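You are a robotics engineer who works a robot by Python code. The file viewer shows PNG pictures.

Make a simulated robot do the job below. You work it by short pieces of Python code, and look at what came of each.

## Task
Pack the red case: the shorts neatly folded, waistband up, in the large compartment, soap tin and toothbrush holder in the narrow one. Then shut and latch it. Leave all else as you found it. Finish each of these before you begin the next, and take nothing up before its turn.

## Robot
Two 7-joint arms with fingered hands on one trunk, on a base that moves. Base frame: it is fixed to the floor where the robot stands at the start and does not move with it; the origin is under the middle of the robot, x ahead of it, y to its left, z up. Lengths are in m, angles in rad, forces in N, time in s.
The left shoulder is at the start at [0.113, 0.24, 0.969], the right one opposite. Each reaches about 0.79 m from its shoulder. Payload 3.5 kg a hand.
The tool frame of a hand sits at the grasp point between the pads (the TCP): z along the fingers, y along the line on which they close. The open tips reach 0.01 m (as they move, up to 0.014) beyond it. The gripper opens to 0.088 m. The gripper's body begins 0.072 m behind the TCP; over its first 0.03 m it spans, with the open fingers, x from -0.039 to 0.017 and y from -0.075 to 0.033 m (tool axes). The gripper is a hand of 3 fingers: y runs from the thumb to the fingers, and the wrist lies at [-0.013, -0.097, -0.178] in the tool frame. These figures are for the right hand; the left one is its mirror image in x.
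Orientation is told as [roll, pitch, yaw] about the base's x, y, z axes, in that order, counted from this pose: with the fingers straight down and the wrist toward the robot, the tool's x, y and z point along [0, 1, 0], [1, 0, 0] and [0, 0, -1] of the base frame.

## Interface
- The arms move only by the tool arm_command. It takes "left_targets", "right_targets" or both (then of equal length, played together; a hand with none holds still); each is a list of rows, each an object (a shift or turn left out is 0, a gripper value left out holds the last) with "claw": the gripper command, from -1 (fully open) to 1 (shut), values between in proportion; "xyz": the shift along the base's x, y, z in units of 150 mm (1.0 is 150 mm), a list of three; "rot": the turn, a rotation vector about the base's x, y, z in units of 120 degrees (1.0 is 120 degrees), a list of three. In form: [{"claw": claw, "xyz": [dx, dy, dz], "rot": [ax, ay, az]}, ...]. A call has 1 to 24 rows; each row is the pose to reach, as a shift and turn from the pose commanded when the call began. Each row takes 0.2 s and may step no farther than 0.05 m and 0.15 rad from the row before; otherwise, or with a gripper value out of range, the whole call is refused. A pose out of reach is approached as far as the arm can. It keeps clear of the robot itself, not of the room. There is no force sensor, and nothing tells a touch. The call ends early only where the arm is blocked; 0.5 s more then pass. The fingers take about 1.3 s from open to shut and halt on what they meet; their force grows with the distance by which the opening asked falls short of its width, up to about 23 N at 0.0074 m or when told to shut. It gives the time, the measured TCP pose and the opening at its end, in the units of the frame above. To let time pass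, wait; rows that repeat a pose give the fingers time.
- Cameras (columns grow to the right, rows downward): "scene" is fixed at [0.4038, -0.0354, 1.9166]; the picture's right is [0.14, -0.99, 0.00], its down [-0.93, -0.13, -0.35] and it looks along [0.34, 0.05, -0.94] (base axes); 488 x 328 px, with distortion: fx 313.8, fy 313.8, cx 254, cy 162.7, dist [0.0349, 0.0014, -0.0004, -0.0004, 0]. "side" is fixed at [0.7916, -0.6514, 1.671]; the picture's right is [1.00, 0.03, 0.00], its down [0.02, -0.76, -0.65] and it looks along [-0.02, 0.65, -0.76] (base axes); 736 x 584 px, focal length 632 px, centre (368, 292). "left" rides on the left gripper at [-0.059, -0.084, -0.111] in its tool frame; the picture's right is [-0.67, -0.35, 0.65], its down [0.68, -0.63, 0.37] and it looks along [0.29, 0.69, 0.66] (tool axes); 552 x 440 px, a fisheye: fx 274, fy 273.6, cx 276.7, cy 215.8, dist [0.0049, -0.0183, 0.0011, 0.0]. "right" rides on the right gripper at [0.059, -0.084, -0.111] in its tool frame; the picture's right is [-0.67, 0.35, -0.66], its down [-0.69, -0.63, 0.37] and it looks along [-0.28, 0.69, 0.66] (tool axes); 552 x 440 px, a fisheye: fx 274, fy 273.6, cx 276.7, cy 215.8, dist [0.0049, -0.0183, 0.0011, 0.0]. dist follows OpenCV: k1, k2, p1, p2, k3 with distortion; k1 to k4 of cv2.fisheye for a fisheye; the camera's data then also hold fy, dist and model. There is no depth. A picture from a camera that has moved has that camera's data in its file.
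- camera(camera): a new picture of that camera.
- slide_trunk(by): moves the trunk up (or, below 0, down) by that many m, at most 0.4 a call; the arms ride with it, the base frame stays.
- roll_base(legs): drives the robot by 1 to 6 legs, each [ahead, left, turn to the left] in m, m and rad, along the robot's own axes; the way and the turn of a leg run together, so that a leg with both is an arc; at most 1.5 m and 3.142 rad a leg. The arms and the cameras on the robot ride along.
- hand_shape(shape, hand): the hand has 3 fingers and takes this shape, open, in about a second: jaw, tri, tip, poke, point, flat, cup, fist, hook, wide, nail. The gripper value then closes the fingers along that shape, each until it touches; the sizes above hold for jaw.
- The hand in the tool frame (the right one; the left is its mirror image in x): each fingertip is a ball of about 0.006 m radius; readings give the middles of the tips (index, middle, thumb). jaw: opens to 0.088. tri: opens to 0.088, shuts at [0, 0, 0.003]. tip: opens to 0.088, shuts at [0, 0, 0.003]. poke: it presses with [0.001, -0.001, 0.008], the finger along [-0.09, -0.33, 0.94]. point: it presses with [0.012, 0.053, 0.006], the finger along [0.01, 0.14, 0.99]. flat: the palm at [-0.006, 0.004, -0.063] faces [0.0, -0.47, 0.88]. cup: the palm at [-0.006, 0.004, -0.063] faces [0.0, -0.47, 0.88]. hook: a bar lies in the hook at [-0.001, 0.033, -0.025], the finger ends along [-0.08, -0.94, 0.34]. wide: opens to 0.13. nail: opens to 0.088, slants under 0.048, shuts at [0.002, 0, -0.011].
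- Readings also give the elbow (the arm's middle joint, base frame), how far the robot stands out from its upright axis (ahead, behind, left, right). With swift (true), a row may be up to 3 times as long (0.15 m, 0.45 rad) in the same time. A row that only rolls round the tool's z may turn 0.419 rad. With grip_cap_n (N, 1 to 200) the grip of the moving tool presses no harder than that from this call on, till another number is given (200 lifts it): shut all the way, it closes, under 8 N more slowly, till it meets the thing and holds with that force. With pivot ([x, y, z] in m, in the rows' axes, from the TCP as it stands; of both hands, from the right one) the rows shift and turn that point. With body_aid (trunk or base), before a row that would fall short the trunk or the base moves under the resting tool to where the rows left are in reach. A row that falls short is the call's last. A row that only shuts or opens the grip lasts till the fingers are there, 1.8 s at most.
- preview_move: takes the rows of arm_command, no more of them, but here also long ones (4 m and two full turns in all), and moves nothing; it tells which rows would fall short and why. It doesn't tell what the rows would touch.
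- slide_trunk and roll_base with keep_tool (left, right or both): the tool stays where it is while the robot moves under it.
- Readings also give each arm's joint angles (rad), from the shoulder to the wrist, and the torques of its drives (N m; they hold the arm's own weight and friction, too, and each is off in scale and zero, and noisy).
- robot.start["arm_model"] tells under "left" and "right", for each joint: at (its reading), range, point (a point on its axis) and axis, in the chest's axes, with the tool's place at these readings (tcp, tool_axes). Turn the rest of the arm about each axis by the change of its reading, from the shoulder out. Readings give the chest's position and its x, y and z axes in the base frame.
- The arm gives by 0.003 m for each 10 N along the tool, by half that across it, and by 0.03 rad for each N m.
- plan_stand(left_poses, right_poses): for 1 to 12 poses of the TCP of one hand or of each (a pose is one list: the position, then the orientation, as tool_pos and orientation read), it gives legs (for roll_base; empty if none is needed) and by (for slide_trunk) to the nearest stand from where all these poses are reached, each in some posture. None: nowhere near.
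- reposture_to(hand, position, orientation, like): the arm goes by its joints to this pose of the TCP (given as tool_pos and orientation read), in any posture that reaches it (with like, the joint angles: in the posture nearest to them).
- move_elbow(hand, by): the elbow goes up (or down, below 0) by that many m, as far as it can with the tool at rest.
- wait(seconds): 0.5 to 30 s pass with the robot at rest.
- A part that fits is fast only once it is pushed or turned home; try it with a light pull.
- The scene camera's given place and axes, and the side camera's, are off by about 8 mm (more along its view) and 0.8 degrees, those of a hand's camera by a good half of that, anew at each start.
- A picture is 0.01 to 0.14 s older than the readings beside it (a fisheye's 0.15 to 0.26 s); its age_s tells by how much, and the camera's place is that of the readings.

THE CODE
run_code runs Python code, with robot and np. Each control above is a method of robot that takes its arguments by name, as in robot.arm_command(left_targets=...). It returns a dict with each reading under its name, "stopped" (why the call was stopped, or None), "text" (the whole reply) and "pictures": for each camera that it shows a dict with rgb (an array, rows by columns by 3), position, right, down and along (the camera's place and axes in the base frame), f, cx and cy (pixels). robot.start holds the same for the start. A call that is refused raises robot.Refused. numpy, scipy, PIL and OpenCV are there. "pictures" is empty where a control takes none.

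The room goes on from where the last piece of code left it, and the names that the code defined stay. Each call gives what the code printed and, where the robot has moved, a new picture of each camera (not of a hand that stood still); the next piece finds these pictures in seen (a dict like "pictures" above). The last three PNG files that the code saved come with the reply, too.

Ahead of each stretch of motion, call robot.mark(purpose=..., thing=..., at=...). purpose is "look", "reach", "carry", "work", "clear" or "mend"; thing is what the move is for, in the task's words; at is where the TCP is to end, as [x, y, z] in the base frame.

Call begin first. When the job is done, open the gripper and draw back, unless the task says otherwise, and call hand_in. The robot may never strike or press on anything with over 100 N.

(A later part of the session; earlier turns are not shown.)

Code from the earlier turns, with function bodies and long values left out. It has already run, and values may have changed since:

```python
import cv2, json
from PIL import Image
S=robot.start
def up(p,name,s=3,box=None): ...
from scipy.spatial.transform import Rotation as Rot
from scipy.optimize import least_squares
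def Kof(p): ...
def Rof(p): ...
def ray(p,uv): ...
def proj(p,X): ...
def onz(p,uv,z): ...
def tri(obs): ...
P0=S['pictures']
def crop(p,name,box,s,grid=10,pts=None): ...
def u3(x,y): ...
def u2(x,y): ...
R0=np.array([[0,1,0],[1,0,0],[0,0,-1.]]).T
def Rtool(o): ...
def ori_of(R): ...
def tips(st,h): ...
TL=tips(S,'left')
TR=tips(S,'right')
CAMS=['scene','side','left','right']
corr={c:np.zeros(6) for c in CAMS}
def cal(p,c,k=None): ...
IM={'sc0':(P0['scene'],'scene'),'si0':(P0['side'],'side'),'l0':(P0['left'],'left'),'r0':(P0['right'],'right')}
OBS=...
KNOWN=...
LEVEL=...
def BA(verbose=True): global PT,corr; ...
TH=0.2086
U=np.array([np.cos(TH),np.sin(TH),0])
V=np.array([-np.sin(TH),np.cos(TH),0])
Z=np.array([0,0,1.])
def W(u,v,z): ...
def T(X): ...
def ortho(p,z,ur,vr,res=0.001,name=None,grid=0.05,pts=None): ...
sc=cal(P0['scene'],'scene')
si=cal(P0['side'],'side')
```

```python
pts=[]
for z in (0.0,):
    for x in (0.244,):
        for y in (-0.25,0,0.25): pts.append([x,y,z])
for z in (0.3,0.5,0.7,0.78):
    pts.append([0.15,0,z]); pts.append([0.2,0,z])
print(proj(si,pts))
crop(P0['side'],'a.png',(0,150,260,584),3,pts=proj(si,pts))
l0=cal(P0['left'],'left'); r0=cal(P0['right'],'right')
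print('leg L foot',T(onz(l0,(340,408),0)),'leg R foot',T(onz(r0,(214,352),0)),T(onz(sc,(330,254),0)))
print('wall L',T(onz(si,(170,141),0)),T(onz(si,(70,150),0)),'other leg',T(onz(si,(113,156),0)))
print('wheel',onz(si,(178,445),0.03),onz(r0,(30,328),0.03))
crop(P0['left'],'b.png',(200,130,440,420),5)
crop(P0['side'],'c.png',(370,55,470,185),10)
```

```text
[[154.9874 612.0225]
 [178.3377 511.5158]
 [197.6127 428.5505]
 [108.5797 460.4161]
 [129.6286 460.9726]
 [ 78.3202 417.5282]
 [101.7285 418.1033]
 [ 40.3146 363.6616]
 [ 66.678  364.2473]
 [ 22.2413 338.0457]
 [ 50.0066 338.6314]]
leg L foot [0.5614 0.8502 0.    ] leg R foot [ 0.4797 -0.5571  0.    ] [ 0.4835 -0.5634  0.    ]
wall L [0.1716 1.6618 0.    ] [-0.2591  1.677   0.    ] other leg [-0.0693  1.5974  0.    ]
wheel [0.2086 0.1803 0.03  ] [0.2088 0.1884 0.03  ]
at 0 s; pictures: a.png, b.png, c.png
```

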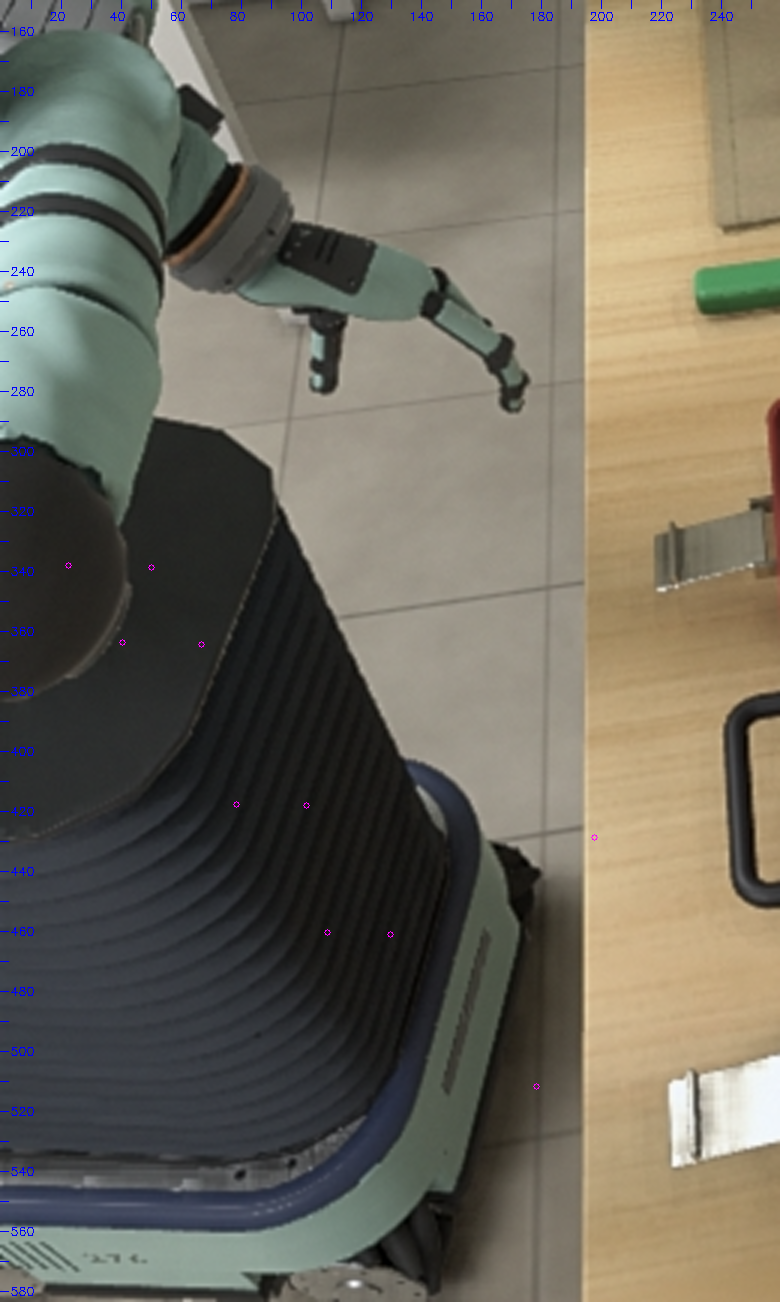

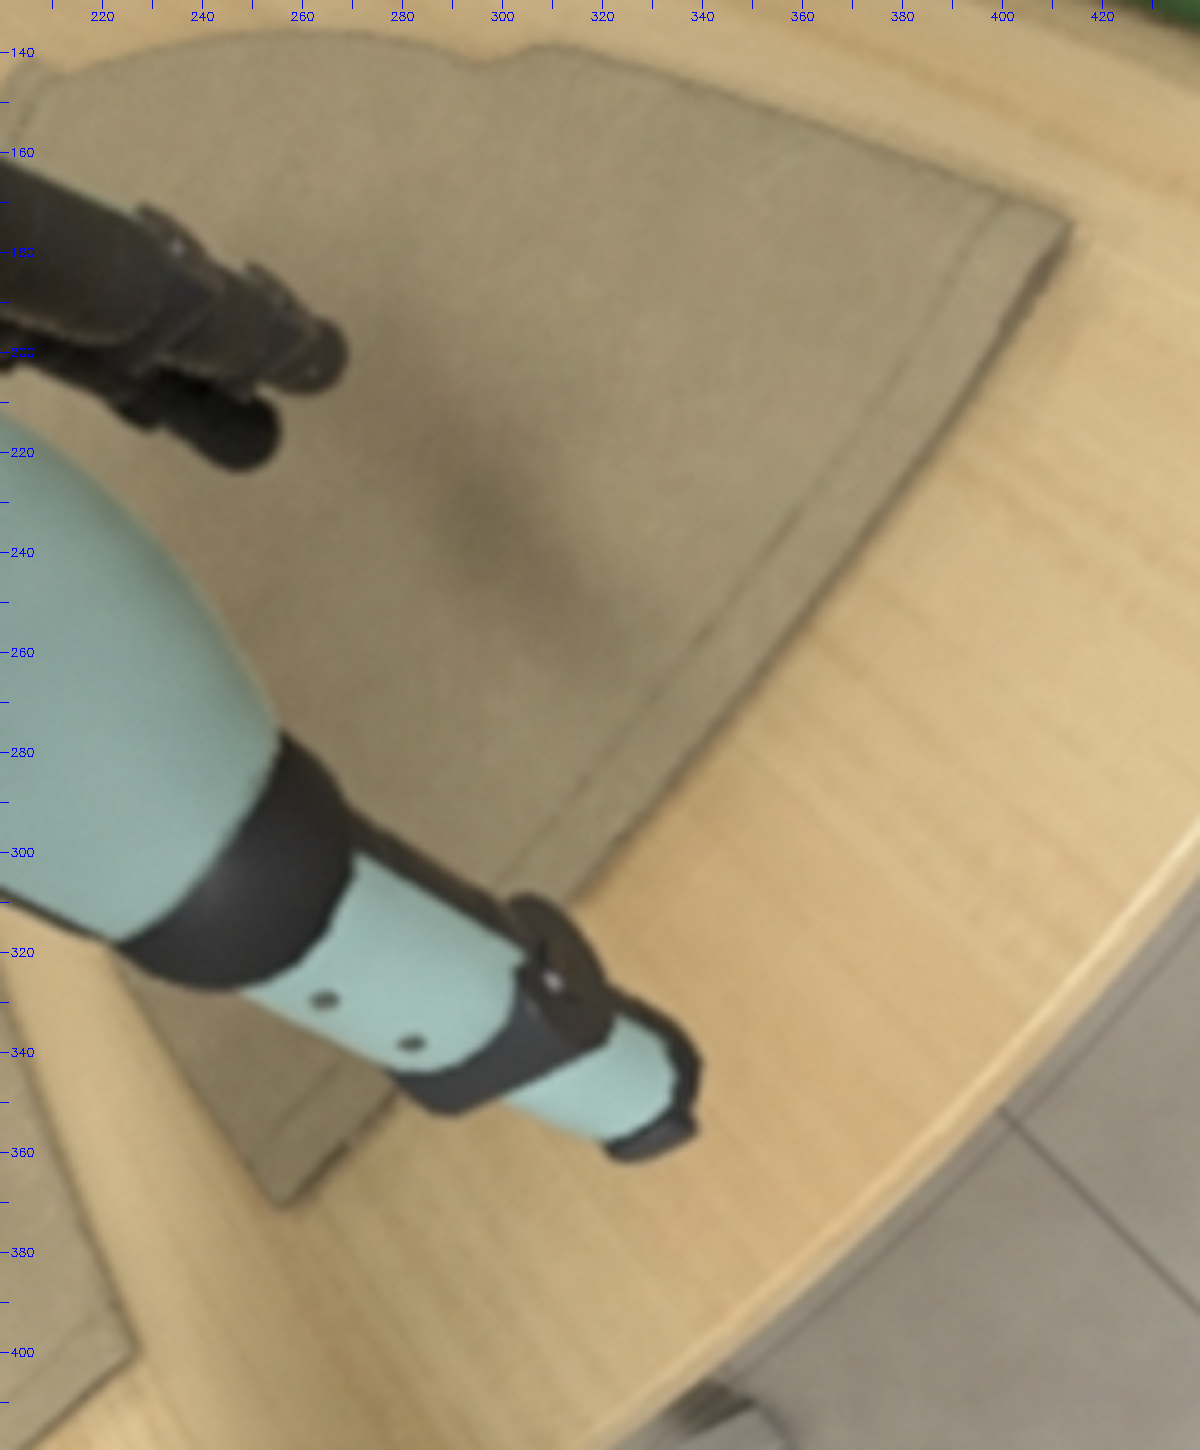

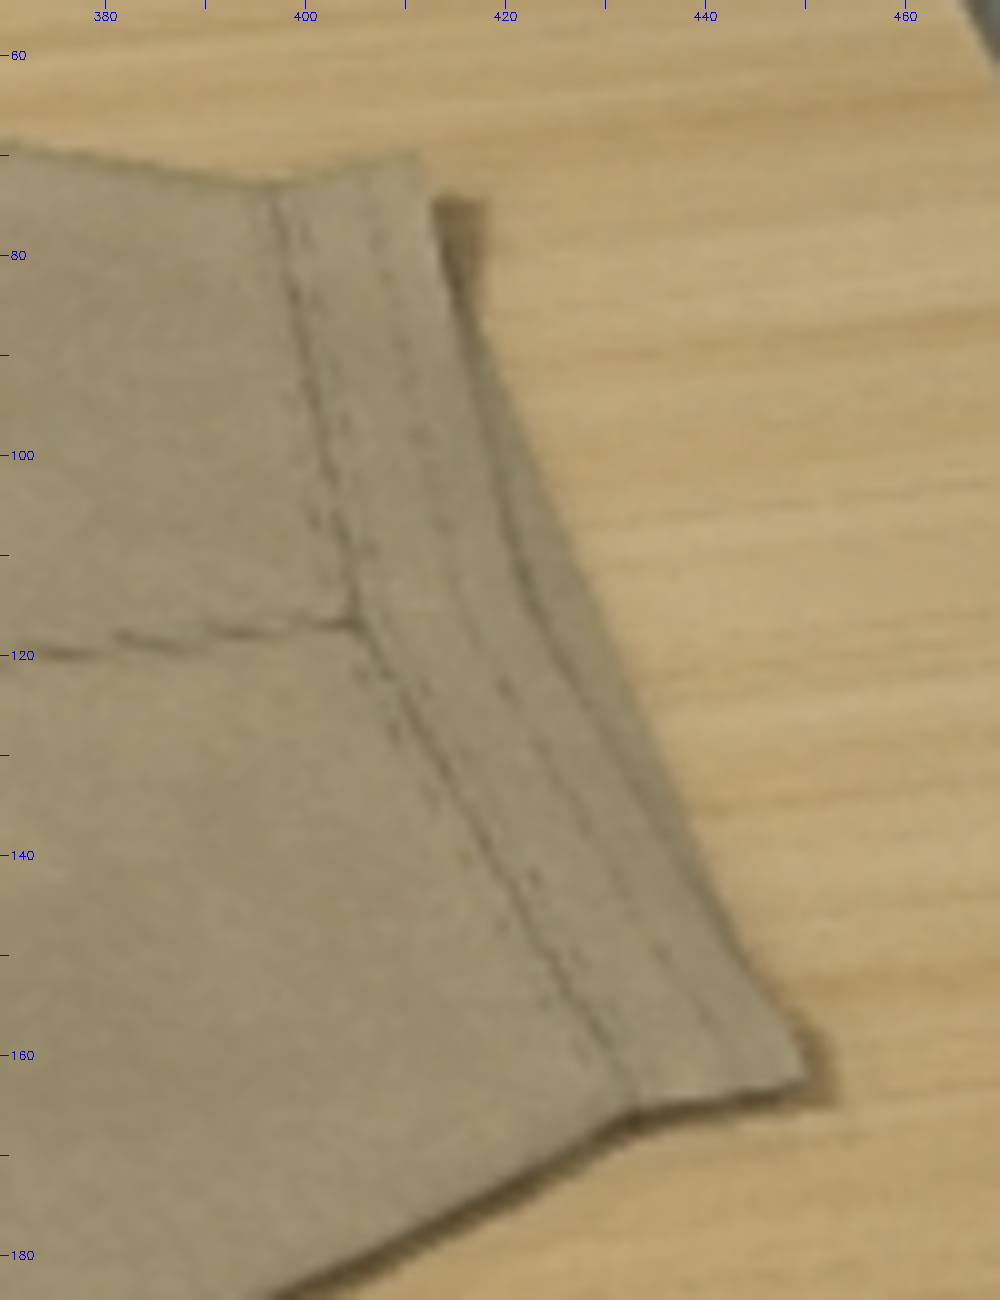

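```python
AM=S['arm_model']
def fk(h,q):
    m=AM[h]; R=np.eye(3); t=np.zeros(3); pts=[]
    for i in range(7):
        a=np.array(m['axis'][i]); a=a/np.linalg.norm(a); p=np.array(m['point'][i])
        pts.append(R@p+t)
        Ri=Rot.from_rotvec(a*(q[i]-m['at'][i])).as_matrix()
        t=R@(p-Ri@p)+t; R=R@Ri
    return R@np.array(m['tcp'])+t, R@np.array(m['tool_axes']).T, np.array(pts)
RT=np.array([U,V,Z]).T   # table->base
def chest_at(uc,vc,hd=0,pitch=0.378,x=0.0841,z=0.9795):
    Rz=Rot.from_euler('z',TH+hd).as_matrix()
    return W(uc,vc,0)+Rz@np.array([x,0,z]), Rz@Rot.from_euler('y',pitch).as_matrix()
def chest_of(st): return np.array(st['chest position']),np.array(st['chest axes']).T
def ik(h,ch,p,R,q0,w=0.003):
    cp,cR=ch; pl=cR.T@(p-cp); Rl=cR.T@R; rg=np.array(AM[h]['range'])
    def f(q):
        a,b,_=fk(h,q)
        return np.r_[a-pl,0.2*Rot.from_matrix(b@Rl.T).as_rotvec(),w*(q-q0)]
    s=least_squares(f,np.clip(q0,rg[:,0]+.06,rg[:,1]-.06),bounds=(rg[:,0]+.05,rg[:,1]-.05))
    e=f(s.x); _,_,pts=fk(h,s.x)
    return s.x,np.linalg.norm(e[:3]),np.linalg.norm(e[3:6])/0.2,pts@cR.T+cp
def HR(yaw,roll=0,pitch=0):
    # table-frame yaw of closing axis (deg), roll about closing axis, pitch>0: fingers point forward (finger side higher)
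    return (Rot.from_euler('z',TH+np.radians(yaw))*Rot.from_euler('y',-np.radians(pitch))*Rot.from_euler('x',np.radians(roll))).as_matrix()@R0
def wrist(h,p,R): return p+R@np.array([-0.013 if h=='right' else 0.013,-0.097,-0.178])
def camp(h,p,R): return p+R@np.array([0.059 if h=='right' else -0.059,-0.084,-0.111])
def shoulder(h,ch): return ch[0]+ch[1]@np.array([0.0306,0.2387*(1 if h=='left' else -1),0.001])
qL=np.array(S['left_joint angles']); qR=np.array(S['right_joint angles'])
def test(h,uc,vc,P,R,q0=None,hd=0):
    ch=chest_at(uc,vc,hd); p=W(*P)
    q,e,er,pts=ik(h,ch,p,R,(qL if h=='left' else qR) if q0 is None else q0)
    print(h,P,'wd %.3f'%np.linalg.norm(wrist(h,p,R)-shoulder(h,ch)),'err %.4f %.3f'%(e,er),'q',np.round(q,2),'elbow',np.round(T(pts[3]),2),'wr',np.round(T(wrist(h,p,R)),2),'cam',np.round(T(camp(h,p,R)),3))
    return q
for yaw,roll in [(-90,35),(-70,30),(-60,25),(-60,35),(-45,30)]:
    print(yaw,roll,T(HR(yaw,roll,4)[:,2]))
    test('left',0.18,0.60,(0.975,0.69,0.787),HR(yaw,roll,4))
    test('left',0.18,0.32,(0.975,0.31,0.797),HR(yaw,roll,4))
for yaw,roll in [(90,0),(90,-20),(70,0),(70,-20)]:
    print(yaw,roll,T(HR(yaw,roll,0)[:,2]))
    test('right',0.18,0.60,(0.575,0.79,0.787),HR(yaw,roll,0))
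    test('right',0.18,0.32,(0.575,0.21,0.797),HR(yaw,roll,0))
```

```text
-90 35 [ 0.5736 -0.0571 -0.8172]
left (0.975, 0.69, 0.787) wd 0.593 err 0.0004 0.001 q [ 1.48  0.32  0.01  0.8   1.34 -1.44 -1.18] elbow [0.61 0.84 0.87] wr [0.88 0.8  0.93] cam [0.863 0.778 0.838]
left (0.975, 0.31, 0.797) wd 0.608 err 0.0005 0.002 q [ 1.63  0.18 -0.06  0.63  1.21 -1.26 -1.15] elbow [0.61 0.5  0.9 ] wr [0.88 0.42 0.94] cam [0.863 0.398 0.848]
-70 30 [ 0.4905  0.1142 -0.8639]
left (0.975, 0.69, 0.787) wd 0.578 err 0.0003 0.001 q [ 1.45  0.35 -0.17  0.96  1.13 -1.32 -0.67] elbow [0.6  0.85 0.86] wr [0.87 0.76 0.94] cam [0.845 0.737 0.848]
left (0.975, 0.31, 0.797) wd 0.598 err 0.0004 0.001 q [ 1.6   0.19 -0.25  0.75  0.99 -1.19 -0.6 ] elbow [0.61 0.5  0.89] wr [0.87 0.38 0.95] cam [0.845 0.357 0.858]
-60 25 [ 0.3976  0.1566 -0.9041]
left (0.975, 0.69, 0.787) wd 0.580 err 0.0003 0.001 q [ 1.47  0.35 -0.21  0.94  1.05 -1.33 -0.43] elbow [0.6  0.84 0.87] wr [0.87 0.75 0.95] cam [0.844 0.717 0.857]
left (0.975, 0.31, 0.797) wd 0.603 err 0.0004 0.001 q [ 1.65  0.17 -0.27  0.7   0.91 -1.2  -0.36] elbow [0.61 0.49 0.9 ] wr [0.87 0.37 0.96] cam [0.844 0.337 0.867]
-60 35 [ 0.5253  0.2373 -0.8172]
left (0.975, 0.69, 0.787) wd 0.560 err 0.0002 0.000 q [ 1.4   0.38 -0.31  1.1   0.9  -1.23 -0.38] elbow [0.59 0.86 0.85] wr [0.84 0.74 0.93] cam [0.834 0.71  0.838]
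left (0.975, 0.31, 0.797) wd 0.585 err 0.0003 0.001 q [ 1.56  0.2  -0.4   0.88  0.76 -1.15 -0.27] elbow [0.6  0.51 0.88] wr [0.84 0.36 0.94] cam [0.834 0.33  0.848]
-45 30 [ 0.3963  0.3108 -0.8639]
left (0.975, 0.69, 0.787) wd 0.566 err 0.0002 0.000 q [ 1.45  0.35 -0.37  1.05  0.77 -1.32 -0.01] elbow [0.6  0.84 0.86] wr [0.84 0.71 0.94] cam [0.837 0.677 0.848]
left (0.975, 0.31, 0.797) wd 0.596 err 0.0004 0.001 q [ 1.64  0.15 -0.43  0.77  0.64 -1.23  0.08] elbow [0.61 0.49 0.9 ] wr [0.84 0.33 0.95] cam [0.837 0.297 0.858]
90 0 [ 0.  0. -1.]
right (0.575, 0.79, 0.787) wd 0.444 err 0.0005 0.006 q [ 2.24  0.39 -1.66  1.76 -1.72  0.64 -2.95] elbow [0.61 0.43 1.07] wr [0.59 0.69 0.97] cam [0.516 0.706 0.898]
right (0.575, 0.21, 0.797) wd 0.297 err 0.0168 0.105 q [ 2.69  1.15 -2.52  2.46 -1.79  0.1  -2.95] elbow [ 0.51 -0.06  1.17] wr [0.59 0.11 0.98] cam [0.516 0.126 0.908]
90 -20 [ 0.342   0.     -0.9397]
right (0.575, 0.79, 0.787) wd 0.406 err 0.0001 0.000 q [ 2.2   0.34 -1.59  1.92 -2.42  0.98 -2.7 ] elbow [0.61 0.44 1.05] wr [0.53 0.69 0.96] cam [0.482 0.706 0.871]
right (0.575, 0.21, 0.797) wd 0.236 err 0.0211 0.097 q [ 2.71  1.21 -2.52  2.46 -2.04  0.14 -2.95] elbow [ 0.5  -0.08  1.17] wr [0.53 0.11 0.97] cam [0.482 0.126 0.881]
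70 0 [ 0.  0. -1.]
right (0.575, 0.79, 0.787) wd 0.423 err 0.0001 0.000 q [ 2.05  0.36 -1.45  1.84 -2.3   1.09 -2.54] elbow [0.62 0.42 1.01] wr [0.55 0.69 0.97] cam [0.491 0.731 0.898]
right (0.575, 0.21, 0.797) wd 0.263 err 0.0065 0.030 q [ 2.72  1.22 -2.52  2.46 -1.81  0.2  -2.72] elbow [ 0.5  -0.08  1.17] wr [0.55 0.11 0.98] cam [0.491 0.151 0.908]
70 -20 [ 0.3214 -0.117  -0.9397]
right (0.575, 0.79, 0.787) wd 0.408 err 0.0000 0.000 q [ 2.28  0.24 -1.6   1.9  -2.54  1.27 -2.4 ] elbow [0.6  0.47 1.07] wr [0.5  0.72 0.96] cam [0.458 0.743 0.871]
right (0.575, 0.21, 0.797) wd 0.210 err 0.0346 0.165 q [ 2.78  1.03 -2.52  2.46 -2.52  0.34 -2.12] elbow [ 0.51 -0.03  1.2 ] wr [0.5  0.14 0.97] cam [0.458 0.163 0.881]
at 0 s; pictures: none, as the robot has not moved
```

```python
crop(P0['side'],'a.png',(0,0,200,200),6)
for z in (0.7,0.75,0.8,0.9):
    print(z,T(onz(si,(25,68),z)),T(onz(si,(50,0),z)),T(onz(si,(0,70),z)))
print(T(onz(si,(113,156),0)),T(onz(si,(98,257),0)))
print(proj(si,[W(-0.069,1.597,z) for z in (0,0.3,0.6,0.75)]))
print([T(onz(si,(195.5,60.5),0.779)),T(onz(si,(455.5,36.1),0.779))])
```

```text
0.7 [-0.0676  1.0843  0.7   ] [-0.061   1.5365  0.7   ] [-0.1389  1.0866  0.7   ]
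0.75 [-0.0313  0.9877  0.75  ] [-0.0251  1.4168  0.75  ] [-0.099   0.9899  0.75  ]
0.8 [0.005  0.8911 0.8   ] [0.0109 1.2971 0.8   ] [-0.0591  0.8932  0.8   ]
0.9 [0.0775 0.698  0.9   ] [0.0827 1.0576 0.9   ] [0.0208 0.6999 0.9   ]
[-0.0693  1.5974  0.    ] [-0.0723  0.9797  0.    ]
[[113.0561 156.0553]
 [ 89.3645  94.4019]
 [ 60.9662  20.5002]
 [ 44.5409 -22.244 ]]
[array([0.4491, 0.8828, 0.779 ]), array([1.1881, 0.8778, 0.779 ])]
at 0 s; pictures: a.png
```

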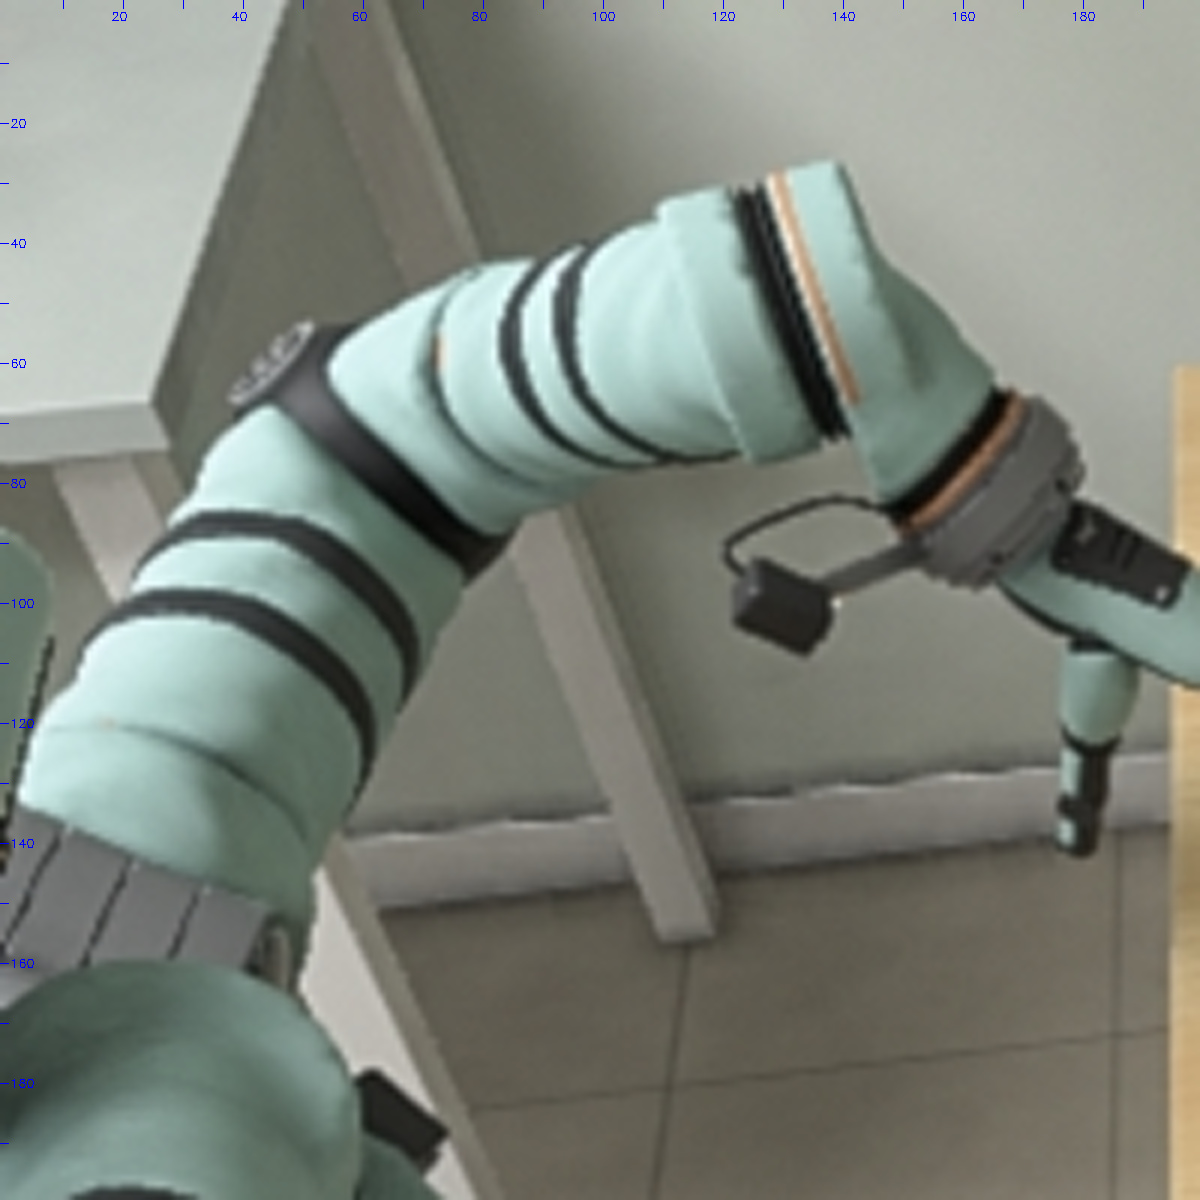

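```python
from scipy.spatial.transform import Slerp
from scipy.interpolate import PchipInterpolator
ST=S
CMD={}
def claw_of(o): return float(np.clip(1-o/0.044,-1,1))
def meas(h,st=None):
    st=st or ST
    return np.array(st[h+'_tool_pos']),Rtool(st[h+'_orientation'])
def sync(hs=('left','right')):
    for h in hs:
        p,R=meas(h); CMD[h]=[p,R,CMD[h][2] if h in CMD else -1.0]
sync()
def show(st=None):
    st=st or ST
    print('t',st['time_s'],'stopped:',st['stopped'])
    for h in ('left','right'):
        p,R=meas(h,st)
        print(h,'T',T(p),'cmd-meas mm',np.round((T(CMD[h][0])-T(p))*1000,1),'rot',np.round(T(Rot.from_matrix(CMD[h][1]@R.T).as_rotvec()),3),'open',st[h+'_opening'],'elbow',np.round(T(st[h+'_elbow']),2))
        print('   q',st[h+'_joint angles'],'tau',st[h+'_joint torques'])
        print('   tips',np.round(T(tips(st,h)),4).tolist())
    x,y,hd=st['robot x, y, heading']; print('base',T([x,y,0])[:2],'hd rel',round(np.degrees(hd-TH),1),'chest',T(st['chest position']),st['trunk travel left (down, up)'])
def spline(h,keys,start=None):
    # keys: list of (row, pos(base), R, claw); smooth path through them from the commanded pose
    s=start or CMD[h]
    ks=[(0,s[0],s[1],s[2])]
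    for k in keys:
        l=ks[-1]; ks.append((k[0],l[1] if k[1] is None else k[1],l[2] if k[2] is None else k[2],l[3] if k[3] is None else k[3]))
    t=np.array([k[0] for k in ks]); tt=np.arange(1,t[-1]+1)
    P=PchipInterpolator(t,np.array([k[1] for k in ks]))(tt)
    Rs=Slerp(t,Rot.from_matrix([k[2] for k in ks]))(tt).as_matrix()
    C=np.interp(tt,t,[k[3] for k in ks])
    return [[P[i],Rs[i],float(C[i])] for i in range(len(tt))]
def rows_of(h,path,base=None):
    b=base or CMD[h]
    return [{'claw':float(np.clip(c,-1,1)),'xyz':((p-b[0])/0.15).tolist(),'rot':(Rot.from_matrix(R@b[1].T).as_rotvec()/np.radians(120)).tolist()} for p,R,c in path]
def steps(h,path):
    a=[CMD[h]]+path
    return round(max(np.linalg.norm(a[i+1][0]-a[i][0]) for i in range(len(path))),4),round(max(Rot.from_matrix(a[i+1][1]@a[i][1].T).magnitude() for i in range(len(path))),3)
def preview(L=None,R=None):
    kw={}
    if L: kw['left_targets']=rows_of('left',L)
    if R: kw['right_targets']=rows_of('right',R)
    r=robot.preview_move(**kw); print(r['text']); return r
def go(L=None,R=None,quiet=False,**kw):
    global ST
    if L and R:
        n=max(len(L),len(R)); L=L+[L[-1]]*(n-len(L)); R=R+[R[-1]]*(n-len(R))
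    if L: kw['left_targets']=rows_of('left',L)
    if R: kw['right_targets']=rows_of('right',R)
    ST=robot.arm_command(**kw)
    if L: CMD['left']=list(L[-1])
    if R: CMD['right']=list(R[-1])
    if ST['stopped']: print('STOPPED',ST['stopped'])
    if not quiet: show()
    return ST
def rel(P,R,uc,vc,hd,c=-1):
    # a table pose as seen from a planned stand, put at the present (start) stand
    Rz=Rot.from_euler('z',TH+np.radians(hd)).as_matrix()
    return [Rz.T@(W(*P)-W(uc,vc,0)),Rz.T@R,c]
uc=0.168;hd=12
RF=HR(70,-25,4); RN=HR(-95,0,0)
Rp=[rel((0.80,0.30,0.92),HR(45,-12,2),uc,0.22,hd),rel((0.985,0.32,0.84),RF,uc,0.22,hd),rel((0.985,0.32,0.788),RF,uc,0.22,hd),rel((0.985,0.36,0.90),RF,uc,0.22,hd),rel((0.985,0.68,0.80),RF,uc,0.53,hd)]
Lp=[rel((0.54,0.5,0.90),HR(-40,0,0),uc,0.22,hd),rel((0.568,0.21,0.84),RN,uc,0.22,hd),rel((0.568,0.21,0.788),RN,uc,0.22,hd),rel((0.568,0.35,0.95),RN,uc,0.22,hd),rel((0.568,0.79,0.80),HR(-80,0,0),uc,0.53,hd)]
r=preview(Lp,Rp); print({k:v for k,v in r.items() if k not in('text','pictures')})
```

```text
right hand would fall short: row 2, 3, 4, 5 (row 2: joint 7 at its end (1 is at the shoulder); short by 0.113 m and 0.279 rad; the last pose is in reach with the trunk moved by -0.05 m; with body_aid the robot looks for a place from which the rows are in reach)
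left fingertips at the last pose, as now bent (base frame): [[0.438, 0.121, 0.8], [0.452, 0.12, 0.799], [0.447, 0.22, 0.802]]
right fingertips at the last pose, as now bent (base frame): [[0.853, 0.02, 0.802], [0.865, 0.013, 0.807], [0.805, -0.067, 0.798]]
{'stopped': None, 'right hand would fall short': 'row 2, 3, 4, 5 (row 2: joint 7 at its end (1 is at the shoulder); short by 0.113 m and 0.279 rad; the last pose is in reach with the trunk moved by -0.05 m; with body_aid the robot looks for a place from which the rows are in reach)', 'left fingertips at the last pose, as now bent (base frame)': [[0.438, 0.121, 0.8], [0.452, 0.12, 0.799], [0.447, 0.22, 0.802]], 'right fingertips at the last pose, as now bent (base frame)': [[0.853, 0.02, 0.802], [0.865, 0.013, 0.807], [0.805, -0.067, 0.798]]}
at 0 s; pictures: scene, side
```

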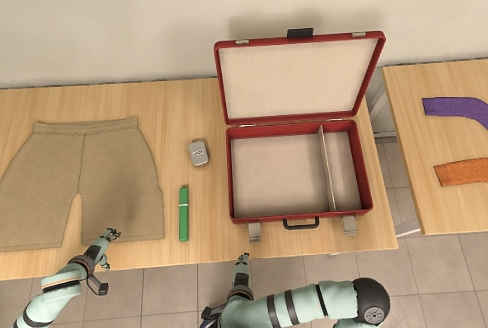

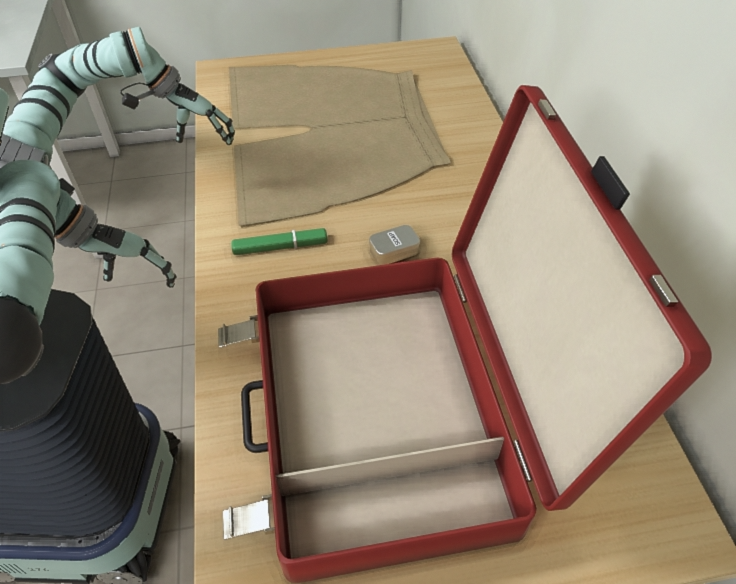

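```python
def simik(h,path,q0,ch,n=6,start=None,verbose=True):
    a=[start or CMD[h]]+path; q=np.array(q0)
    for i in range(len(path)):
        sl=Slerp([0,1],Rot.from_matrix([a[i][1],a[i+1][1]]))
        for s in np.linspace(0,1,n+1)[1:]:
            q,e,er,pts=ik(h,ch,a[i][0]*(1-s)+a[i+1][0]*s,sl(s).as_matrix(),q)
        if verbose: print(h,i,'err %.4f %.3f'%(e,er),np.round(q,2),'elbow',np.round(pts[3],2))
    return q
simik('right',Rp,qR,chest_of(S)); simik('left',Lp,qL,chest_of(S))
for mid in [((0.86,0.27,0.90),HR(15,-5,5)),((0.86,0.22,0.90),HR(25,-10,0)),((0.9,0.25,0.88),HR(30,-15,3))]:
    Rp2=[rel(mid[0],mid[1],uc,0.22,hd)]+Rp[1:]
    simik('right',Rp2,qR,chest_of(S))
    r=preview(None,Rp2)
```

```text
right 0 err 0.0000 0.000 [ 2.18  0.97 -1.45  1.71 -2.19  1.33 -2.82] elbow [ 0.41 -0.34  1.09]
right 1 err 0.0182 0.184 [ 2.31  0.61 -2.31  1.1  -1.58  0.18 -2.95] elbow [ 0.43 -0.24  1.09]
right 2 err 0.0159 0.153 [ 2.21  0.56 -2.31  1.03 -1.57  0.14 -2.95] elbow [ 0.44 -0.24  1.06]
right 3 err 0.0244 0.240 [ 2.38  0.56 -2.27  1.06 -1.57  0.27 -2.95] elbow [ 0.42 -0.22  1.11]
right 4 err 0.0204 0.179 [ 2.2   0.45 -2.27  0.92 -1.58  0.2  -2.95] elbow [ 0.44 -0.21  1.05]
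left 0 err 0.0000 0.000 [-0.18  2.01  0.86  2.34  2.23 -0.98  0.37] elbow [0.19 0.51 1.09]
left 1 err 0.1039 0.317 [-1.03  2.52  1.57  2.29  2.2  -0.51 -0.42] elbow [0.33 0.42 1.07]
left 2 err 0.1171 0.316 [-1.1   2.52  1.5   2.31  2.05 -0.42 -0.44] elbow [0.33 0.42 1.06]
left 3 err 0.0127 0.063 [-0.8   2.52  1.61  1.94  2.81 -1.19 -0.47] elbow [0.32 0.41 1.11]
left 4 err 0.0000 0.000 [-1.1   2.28  1.4   2.04  2.53 -0.93 -0.71] elbow [0.28 0.47 1.06]
right 0 err 0.0000 0.000 [ 2.15  0.93 -1.52  1.56 -2.37  1.45 -2.42] elbow [ 0.41 -0.33  1.08]
right 1 err 0.0182 0.184 [ 2.31  0.61 -2.31  1.1  -1.58  0.18 -2.95] elbow [ 0.43 -0.24  1.09]
right 2 err 0.0159 0.153 [ 2.21  0.56 -2.31  1.03 -1.57  0.14 -2.95] elbow [ 0.44 -0.24  1.06]
right 3 err 0.0244 0.240 [ 2.38  0.56 -2.27  1.06 -1.57  0.27 -2.95] elbow [ 0.42 -0.22  1.11]
right 4 err 0.0204 0.179 [ 2.2   0.45 -2.27  0.92 -1.58  0.2  -2.95] elbow [ 0.44 -0.21  1.05]
right hand would fall short: row 2, 3, 4, 5 (row 2: joint 7 at its end (1 is at the shoulder); short by 0.055 m and 0.367 rad; the last pose is in reach with the trunk moved by -0.05 m; with body_aid the robot looks for a place from which the rows are in reach)
right fingertips at the last pose, as now bent (base frame): [[0.853, 0.02, 0.802], [0.865, 0.013, 0.807], [0.805, -0.067, 0.798]]
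right 0 err 0.0000 0.000 [ 2.14  1.06 -1.52  1.6  -2.24  1.4  -2.72] elbow [ 0.4  -0.37  1.08]
right 1 err 0.0182 0.184 [ 2.31  0.61 -2.31  1.1  -1.58  0.18 -2.95] elbow [ 0.43 -0.24  1.09]
right 2 err 0.0159 0.153 [ 2.21  0.56 -2.31  1.03 -1.57  0.14 -2.95] elbow [ 0.44 -0.24  1.06]
right 3 err 0.0244 0.240 [ 2.38  0.56 -2.27  1.06 -1.57  0.27 -2.95] elbow [ 0.42 -0.22  1.11]
right 4 err 0.0204 0.179 [ 2.2   0.45 -2.27  0.92 -1.58  0.2  -2.95] elbow [ 0.44 -0.21  1.05]
right hand would fall short: row 2, 3, 4, 5 (row 2: joint 7 at its end (1 is at the shoulder); short by 0.082 m and 0.401 rad; the last pose is in reach with the trunk moved by -0.05 m; with body_aid the robot looks for a place from which the rows are in reach)
right fingertips at the last pose, as now bent (base frame): [[0.853, 0.02, 0.802], [0.865, 0.013, 0.807], [0.805, -0.067, 0.798]]
right 0 err 0.0000 0.000 [ 2.11  0.92 -1.55  1.42 -2.29  1.28 -2.78] elbow [ 0.42 -0.33  1.06]
right 1 err 0.0182 0.184 [ 2.31  0.61 -2.31  1.1  -1.58  0.18 -2.95] elbow [ 0.43 -0.24  1.09]
right 2 err 0.0159 0.153 [ 2.21  0.56 -2.31  1.03 -1.57  0.14 -2.95] elbow [ 0.44 -0.24  1.06]
right 3 err 0.0244 0.240 [ 2.38  0.56 -2.27  1.06 -1.57  0.27 -2.95] elbow [ 0.42 -0.22  1.11]
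right 4 err 0.0204 0.179 [ 2.2   0.45 -2.27  0.92 -1.58  0.2  -2.95] elbow [ 0.44 -0.21  1.05]
right hand would fall short: row 2, 3, 4, 5 (row 2: joint 7 at its end (1 is at the shoulder); short by 0.064 m and 0.384 rad; the last pose is in reach with the trunk moved by -0.05 m; with body_aid the robot looks for a place from which the rows are in reach)
right fingertips at the last pose, as now bent (base frame): [[0.853, 0.02, 0.802], [0.865, 0.013, 0.807], [0.805, -0.067, 0.798]]
at 0 s; pictures: scene, side
```

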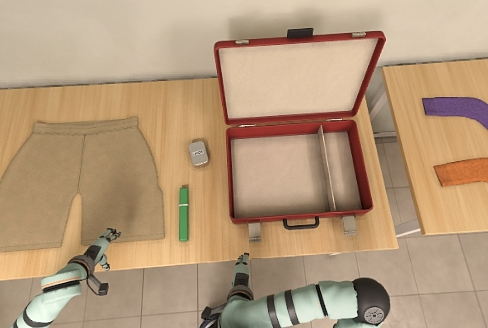

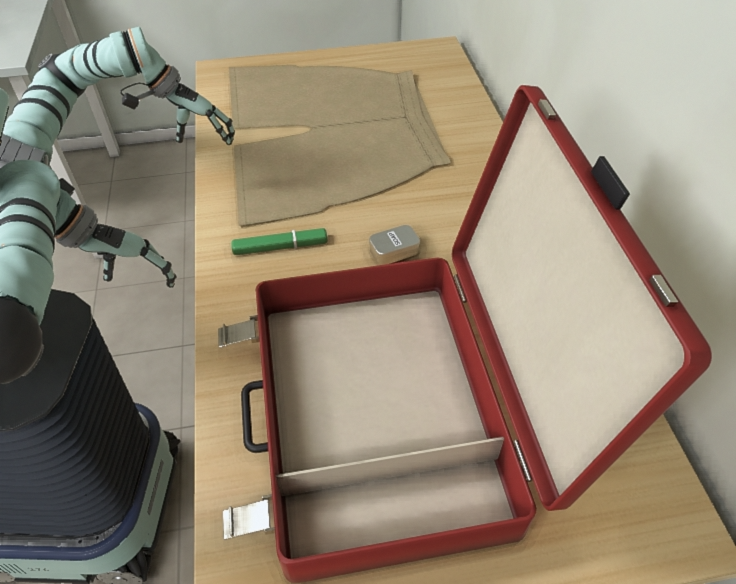

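```python
rng=np.random.default_rng(0)
def swivel(h,pts):
    s,e,w=pts[1],pts[3],pts[5]; a=(w-s)/np.linalg.norm(w-s)
    d=(e-s)-((e-s)@a)*a; upv=Z-a*a[2]; upv/=np.linalg.norm(upv)
    out=np.cross(upv,a)*(1 if h=='left' else -1)
    return np.degrees(np.arctan2(d@upv,d@out))   # 0 = out, 90 = up
def iksw(h,ch,p,R,q0,psi,w=0.0005):
    cp,cR=ch; pl=cR.T@(p-cp); Rl=cR.T@R; rg=np.array(AM[h]['range'])
    def f(q):
        a,b,pts=fk(h,q)
        return np.r_[a-pl,0.2*Rot.from_matrix(b@Rl.T).as_rotvec(),0.02*np.radians((swivel(h,pts@cR.T+cp)-psi+180)%360-180),w*(q-q0)]
    s=least_squares(f,np.clip(q0,rg[:,0]+.06,rg[:,1]-.06),bounds=(rg[:,0]+.03,rg[:,1]-.03),max_nfev=60)
    e=f(s.x); _,_,pts=fk(h,s.x); pts=pts@cR.T+cp
    return s.x,np.linalg.norm(e[:6]),swivel(h,pts),pts
def enum(h,ch,p,R,psis=(-45,-15,15,45,75),n=8):
    rg=np.array(AM[h]['range']); out=[]
    for psi in psis:
        sols=[]
        for k in range(n):
            q0=rng.uniform(rg[:,0],rg[:,1])*0.8
            if k<6: q0[:4]=[1.7,0.7,(-1 if h=='right' else 1)*(np.radians(psi)+1.2),1.3]
            q,e,sw,pts=iksw(h,ch,p,R,q0,psi)
            if e<0.002 and abs(sw-psi)<5 and not any(np.abs(q-s).max()<0.3 for s in sols):
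                sols.append(q); print(' psi',psi,np.round(q,2),'elbow',np.round(T(pts[3]),2)); out.append((psi,q))
    return out
import time; t0=time.time()
print('far start'); enum('right',chest_at(uc,0.22,np.radians(12)),W(0.985,0.32,0.788),RF)
print('far end'); enum('right',chest_at(uc,0.53,np.radians(12)),W(0.985,0.68,0.80),RF)
print(time.time()-t0)
```

```text
far start
 psi -45 [ 1.66  0.37 -0.51  0.64 -2.53  1.09  2.09] elbow [0.65 0.09 0.92]
 psi -45 [ 1.66  0.37 -0.51  0.64  1.2  -1.09 -0.46] elbow [0.65 0.09 0.92]
 psi -15 [ 1.76  0.49 -1.03  0.65  1.58 -0.91 -0.42] elbow [0.65 0.07 0.95]
 psi -15 [ 1.76  0.49 -1.03  0.65 -2.04  0.91  2.25] elbow [0.65 0.07 0.95]
 psi 15 [ 1.92  0.53 -1.56  0.65  2.01 -0.7  -0.48] elbow [0.66 0.07 0.98]
 psi 15 [ 1.92  0.53 -1.56  0.65 -1.49  0.7   2.3 ] elbow [0.66 0.07 0.98]
 psi 45 [ 2.07  0.49 -2.09  0.65  2.62 -0.53 -0.71] elbow [0.65 0.09 1.01]
 psi 45 [ 2.07  0.49 -2.09  0.65 -0.78  0.53  2.15] elbow [0.65 0.09 1.01]
far end
14.858025789260864
at 0 s; pictures: none, as the robot has not moved
```

```python
t0=time.time()
uc=0.172; h12=np.radians(12)
RF=HR(62,-30,4)
print('far start'); enum('right',chest_at(uc,0.23,h12),W(0.975,0.32,0.788),RF,psis=(0,30,60),n=6)
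print('far end'); enum('right',chest_at(uc,0.60,h12),W(0.975,0.68,0.80),RF,psis=(0,30,60),n=6)
print('R second'); enum('right',chest_at(uc,0.60,h12),W(0.78,0.52,0.79),HR(90,0,0),psis=(0,30,60),n=6)
print(time.time()-t0)
```

```text
far start
 psi 0 [ 1.79  0.62 -1.29  0.97  1.3  -0.86  0.14] elbow [0.66 0.05 0.96]
 psi 30 [ 2.03  0.63 -1.84  0.97  1.56 -0.58  0.2 ] elbow [0.66 0.06 1.02]
 psi 60 [ 2.23  0.5  -2.36  0.96  2.02 -0.29  0.05] elbow [0.65 0.1  1.06]
far end
 psi 0 [ 1.8   0.66 -1.28  1.01  1.32 -0.88  0.14] elbow [0.66 0.41 0.97]
 psi 30 [ 2.06  0.67 -1.84  1.01  1.58 -0.58  0.19] elbow [0.66 0.42 1.03]
 psi 60 [ 2.27  0.54 -2.37  1.    2.04 -0.28  0.02] elbow [0.65 0.46 1.07]
 psi 60 [ 2.27  0.53 -2.4   1.   -1.16  0.27  2.97] elbow [0.64 0.47 1.07]
R second
 psi 0 [ 1.47  1.31 -1.02  1.69 -1.5   1.24  2.04] elbow [0.6  0.21 0.97]
 psi 0 [ 1.47  1.31 -1.02  1.69  2.33 -1.24 -0.41] elbow [0.6  0.21 0.97]
 psi 30 [ 2.16  1.33 -2.    1.69  2.74 -0.85 -0.87] elbow [0.6  0.24 1.08]
 psi 30 [ 2.16  1.33 -2.01  1.69 -0.85  0.85  1.82] elbow [0.6  0.24 1.08]
6.534512758255005
at 0 s; pictures: none, as the robot has not moved
```

```python
print('near start'); enum('left',chest_at(uc,0.23,h12),W(0.568,0.21,0.788),HR(-95,0,0),psis=(-30,0,30,60),n=6)
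print('near end'); enum('left',chest_at(uc,0.60,h12),W(0.568,0.79,0.80),HR(-85,0,10),psis=(-30,0,30,60),n=6)
print('L second'); enum('left',chest_at(uc,0.60,h12),W(0.78,0.76,0.79),HR(-90,0,0),psis=(0,30,60),n=6)
```

```text
near start
 psi -30 [ 1.46  0.42 -0.89  1.96  1.87 -1.63  0.29] elbow [0.53 0.56 0.86]
 psi 0 [ 1.83  0.63 -1.3   1.98  1.92 -1.06  0.13] elbow [0.55 0.59 0.97]
near end
 psi -30 [ 0.96  0.99 -0.37  2.19  2.21 -1.58 -0.08] elbow [0.38 1.1  0.84]
 psi -30 [ 0.96  0.99 -0.37  2.19 -1.87  1.58  2.13] elbow [0.38 1.1  0.84]
 psi 0 [ 1.36  1.36 -0.95  2.22  2.29 -1.01 -0.44] elbow [0.38 1.14 0.96]
 psi 0 [ 1.36  1.36 -0.96  2.22 -1.39  1.01  2.16] elbow [0.38 1.14 0.96]
 psi 30 [ 2.27  1.39 -2.07  2.22  2.75 -0.57 -1.09] elbow [0.4  1.1  1.09]
L second
 psi 0 [ 1.8   0.72 -1.26  1.12  2.54 -1.45 -0.69] elbow [0.54 0.99 0.97]
at 0 s; pictures: none, as the robot has not moved
```

```python
def jpath(h,ch,qa,qb,n=10):
    for s in np.linspace(0,1,n+1):
        q=np.array(qa)*(1-s)+np.array(qb)*s; p,R,pts=fk(h,q); p=ch[0]+ch[1]@p; R=ch[1]@R; pts=pts@ch[1].T+ch[0]
        print('%.1f'%s,'tcp',np.round(T(p),2),'cam',np.round(T(camp(h,p,R)),2),'wr',np.round(T(pts[5]),2),'el',np.round(T(pts[3]),2))
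ch=chest_at(uc,0.23,h12)
qRf,e,sw,_=iksw('right',ch,W(0.965,0.31,0.88),RF,np.array([2.03,0.63,-1.84,0.97,1.56,-0.58,0.2]),15); print(qRf,e)
jpath('right',ch,qR,qRf)
qLn,e,sw,_=iksw('left',ch,W(0.568,0.23,0.87),HR(-95,0,0),np.array([1.83,0.63,-1.3,1.98,1.92,-1.06,0.13]),0); print(qLn,e)
jpath('left',ch,qL,qLn)
```

```text
[ 2.0621  0.7488 -1.5444  1.0771  1.5893 -0.8761  0.1689] 5.005993269910386e-07
0.0 tcp [0.56 0.32 0.95] cam [0.47 0.36 1.06] wr [0.47 0.28 1.12] el [0.61 0.03 1.16]
0.1 tcp [0.53 0.34 0.93] cam [0.49 0.38 1.07] wr [0.51 0.3  1.13] el [0.62 0.04 1.15]
0.2 tcp [0.5  0.38 0.94] cam [0.52 0.4  1.09] wr [0.54 0.31 1.13] el [0.62 0.04 1.14]
0.3 tcp [0.49 0.43 0.98] cam [0.58 0.42 1.11] wr [0.58 0.32 1.13] el [0.63 0.04 1.13]
0.4 tcp [0.53 0.48 1.03] cam [0.64 0.42 1.11] wr [0.62 0.32 1.12] el [0.63 0.04 1.12]
0.5 tcp [0.6  0.51 1.08] cam [0.71 0.41 1.1 ] wr [0.66 0.32 1.11] el [0.64 0.04 1.11]
0.6 tcp [0.71 0.52 1.1 ] cam [0.77 0.38 1.07] wr [0.7  0.32 1.1 ] el [0.64 0.04 1.09]
0.7 tcp [0.82 0.49 1.08] cam [0.81 0.35 1.03] wr [0.74 0.31 1.09] el [0.65 0.04 1.08]
0.8 tcp [0.91 0.44 1.03] cam [0.83 0.32 0.99] wr [0.78 0.29 1.07] el [0.65 0.04 1.07]
0.9 tcp [0.96 0.37 0.95] cam [0.83 0.3  0.96] wr [0.81 0.27 1.05] el [0.66 0.03 1.06]
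1.0 tcp [0.97 0.31 0.88] cam [0.83 0.28 0.94] wr [0.85 0.25 1.03] el [0.66 0.03 1.04]
[ 1.9442  0.7242 -1.1641  1.9959  2.1629 -1.2014  0.145 ] 6.534483752174401e-07
0.0 tcp [0.5  0.71 0.92] cam [0.43 0.63 1.04] wr [0.4 0.7 1.1] el [0.16 0.78 0.97]
0.1 tcp [0.52 0.69 0.9 ] cam [0.44 0.63 1.02] wr [0.42 0.71 1.08] el [0.18 0.78 0.94]
0.2 tcp [0.54 0.66 0.89] cam [0.45 0.63 1.01] wr [0.44 0.72 1.05] el [0.2  0.78 0.9 ]
0.3 tcp [0.57 0.61 0.88] cam [0.47 0.61 0.99] wr [0.47 0.7  1.03] el [0.24 0.78 0.88]
0.4 tcp [0.6  0.56 0.88] cam [0.5  0.59 0.99] wr [0.51 0.68 1.02] el [0.29 0.77 0.86]
0.5 tcp [0.62 0.5  0.89] cam [0.52 0.55 0.99] wr [0.55 0.63 1.02] el [0.35 0.76 0.86]
0.6 tcp [0.62 0.43 0.89] cam [0.53 0.5  0.99] wr [0.58 0.58 1.02] el [0.4  0.74 0.87]
0.7 tcp [0.62 0.36 0.9 ] cam [0.54 0.45 0.99] wr [0.6  0.51 1.03] el [0.45 0.71 0.89]
0.8 tcp [0.6 0.3 0.9] cam [0.54 0.4  1.  ] wr [0.61 0.45 1.04] el [0.49 0.68 0.92]
0.9 tcp [0.58 0.26 0.89] cam [0.53 0.35 0.99] wr [0.6  0.38 1.05] el [0.52 0.65 0.97]
1.0 tcp [0.57 0.23 0.87] cam [0.52 0.32 0.98] wr [0.59 0.33 1.05] el [0.54 0.61 1.02]
at 0 s; pictures: none, as the robot has not moved
```

```python
robot.mark(purpose='reach',thing='shorts',at=W(0.975,0.32,0.79).tolist())
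ST=robot.roll_base(legs=[[0.172,0.232,0.418]])
sync(); show(); print(ST['stands out'],ST['chest axes'])
```

```text
t 2.6 stopped: None
left T [0.5057 0.7057 0.92  ] cmd-meas mm [0. 0. 0.] rot [0. 0. 0.] open 0.0876 elbow [0.16 0.78 0.97]
   q [-0.265, 1.484, 1.168, 2.267, 2.084, -1.761, 1.122] tau [1.62, 5.53, 6.0, -1.15, -0.29, 0.17, -0.05]
   tips [[0.5546, 0.7108, 0.9184], [0.5526, 0.7243, 0.917], [0.4568, 0.6946, 0.9184]]
right T [0.5646 0.3164 0.9427] cmd-meas mm [0. 0. 0.] rot [0. 0. 0.] open 0.0876 elbow [0.6  0.03 1.16]
   q [2.47, 0.805, -1.321, 2.257, -2.244, 2.005, -1.815] tau [8.93, 2.99, 4.12, -2.5, -0.38, -0.06, -0.04]
   tips [[0.6127, 0.3308, 0.9404], [0.6154, 0.3173, 0.9391], [0.5154, 0.306, 0.9416]]
base [0.1699 0.2342] hd rel 11.4 chest [0.2519 0.2482 0.9801] [-0.076, 0.378]
[0.487, 0.26, 0.609, 0.342] [[0.8536, 0.3674, -0.3693], [-0.3958, 0.9183, -0.0012], [0.3387, 0.1471, 0.9293]]
at 3 s; pictures: scene, right, left, side
```

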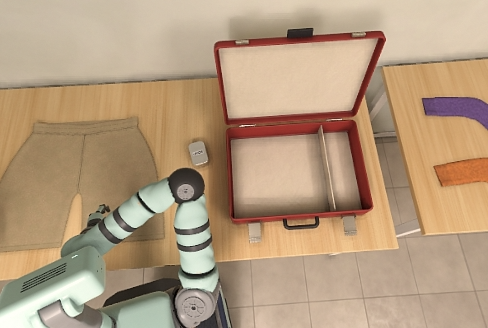

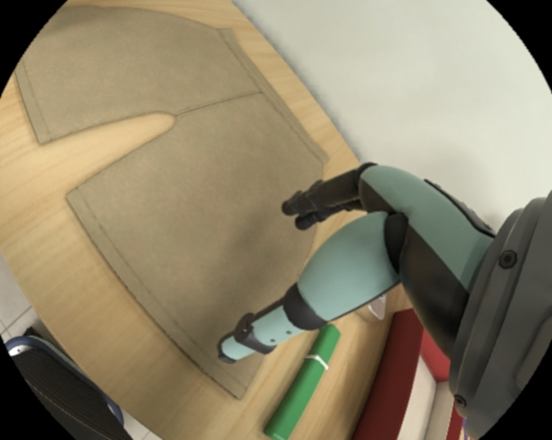

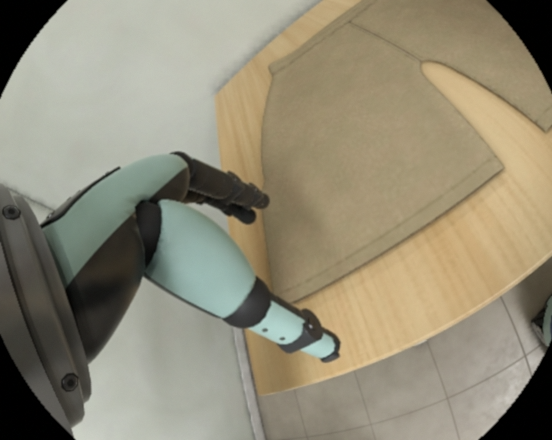

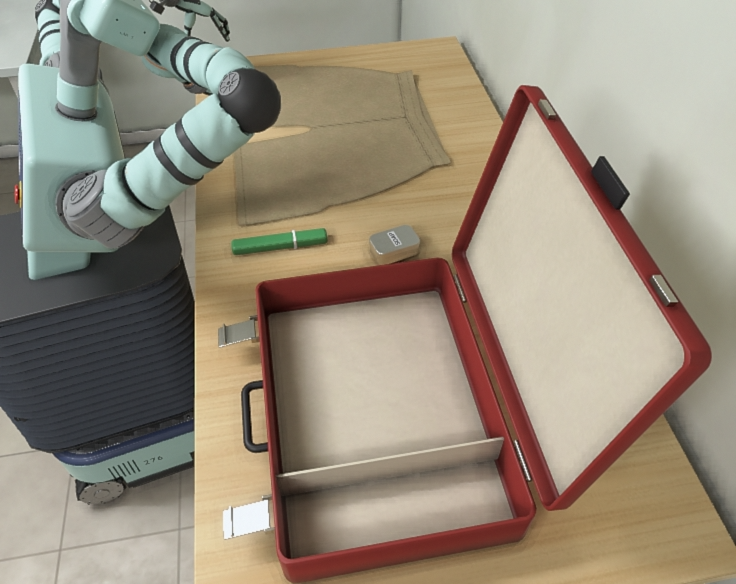

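```python
P1=dict(seen); S1=ST
IM['l1']=(P1['left'],'left'); IM['r1']=(P1['right'],'right')
nm=['hemRo','hemRi','hemLi','crotch','waistR','seamtop','wbR','wbL','ring']
for i in('l1','r1'): print(i,{n:np.round(proj(cal(*IM[i]),PT[n]),1).tolist() for n in nm})
crop(P1['right'],'a.png',(0,0,360,440),3.4)
crop(P1['left'],'b.png',(200,0,552,420),3.4)
```

```text
l1 {'hemRo': [615.5, 41.8], 'hemRi': [547.1, 129.0], 'hemLi': [506.5, 166.4], 'crotch': [423.9, 61.5], 'waistR': [398.5, -26.6], 'seamtop': [349.2, 23.0], 'wbR': [411.0, -22.6], 'wbL': [274.2, 78.3], 'ring': [575.2, -11.1]}
r1 {'hemRo': [238.4, 396.6], 'hemRi': [65.0, 195.1], 'hemLi': [39.2, 144.9], 'crotch': [174.2, 116.4], 'waistR': [329.5, 157.8], 'seamtop': [259.8, 91.0], 'wbR': [321.1, 165.6], 'wbL': [214.1, 28.5], 'ring': [321.4, 360.3]}
at 3 s; pictures: a.png, b.png
```

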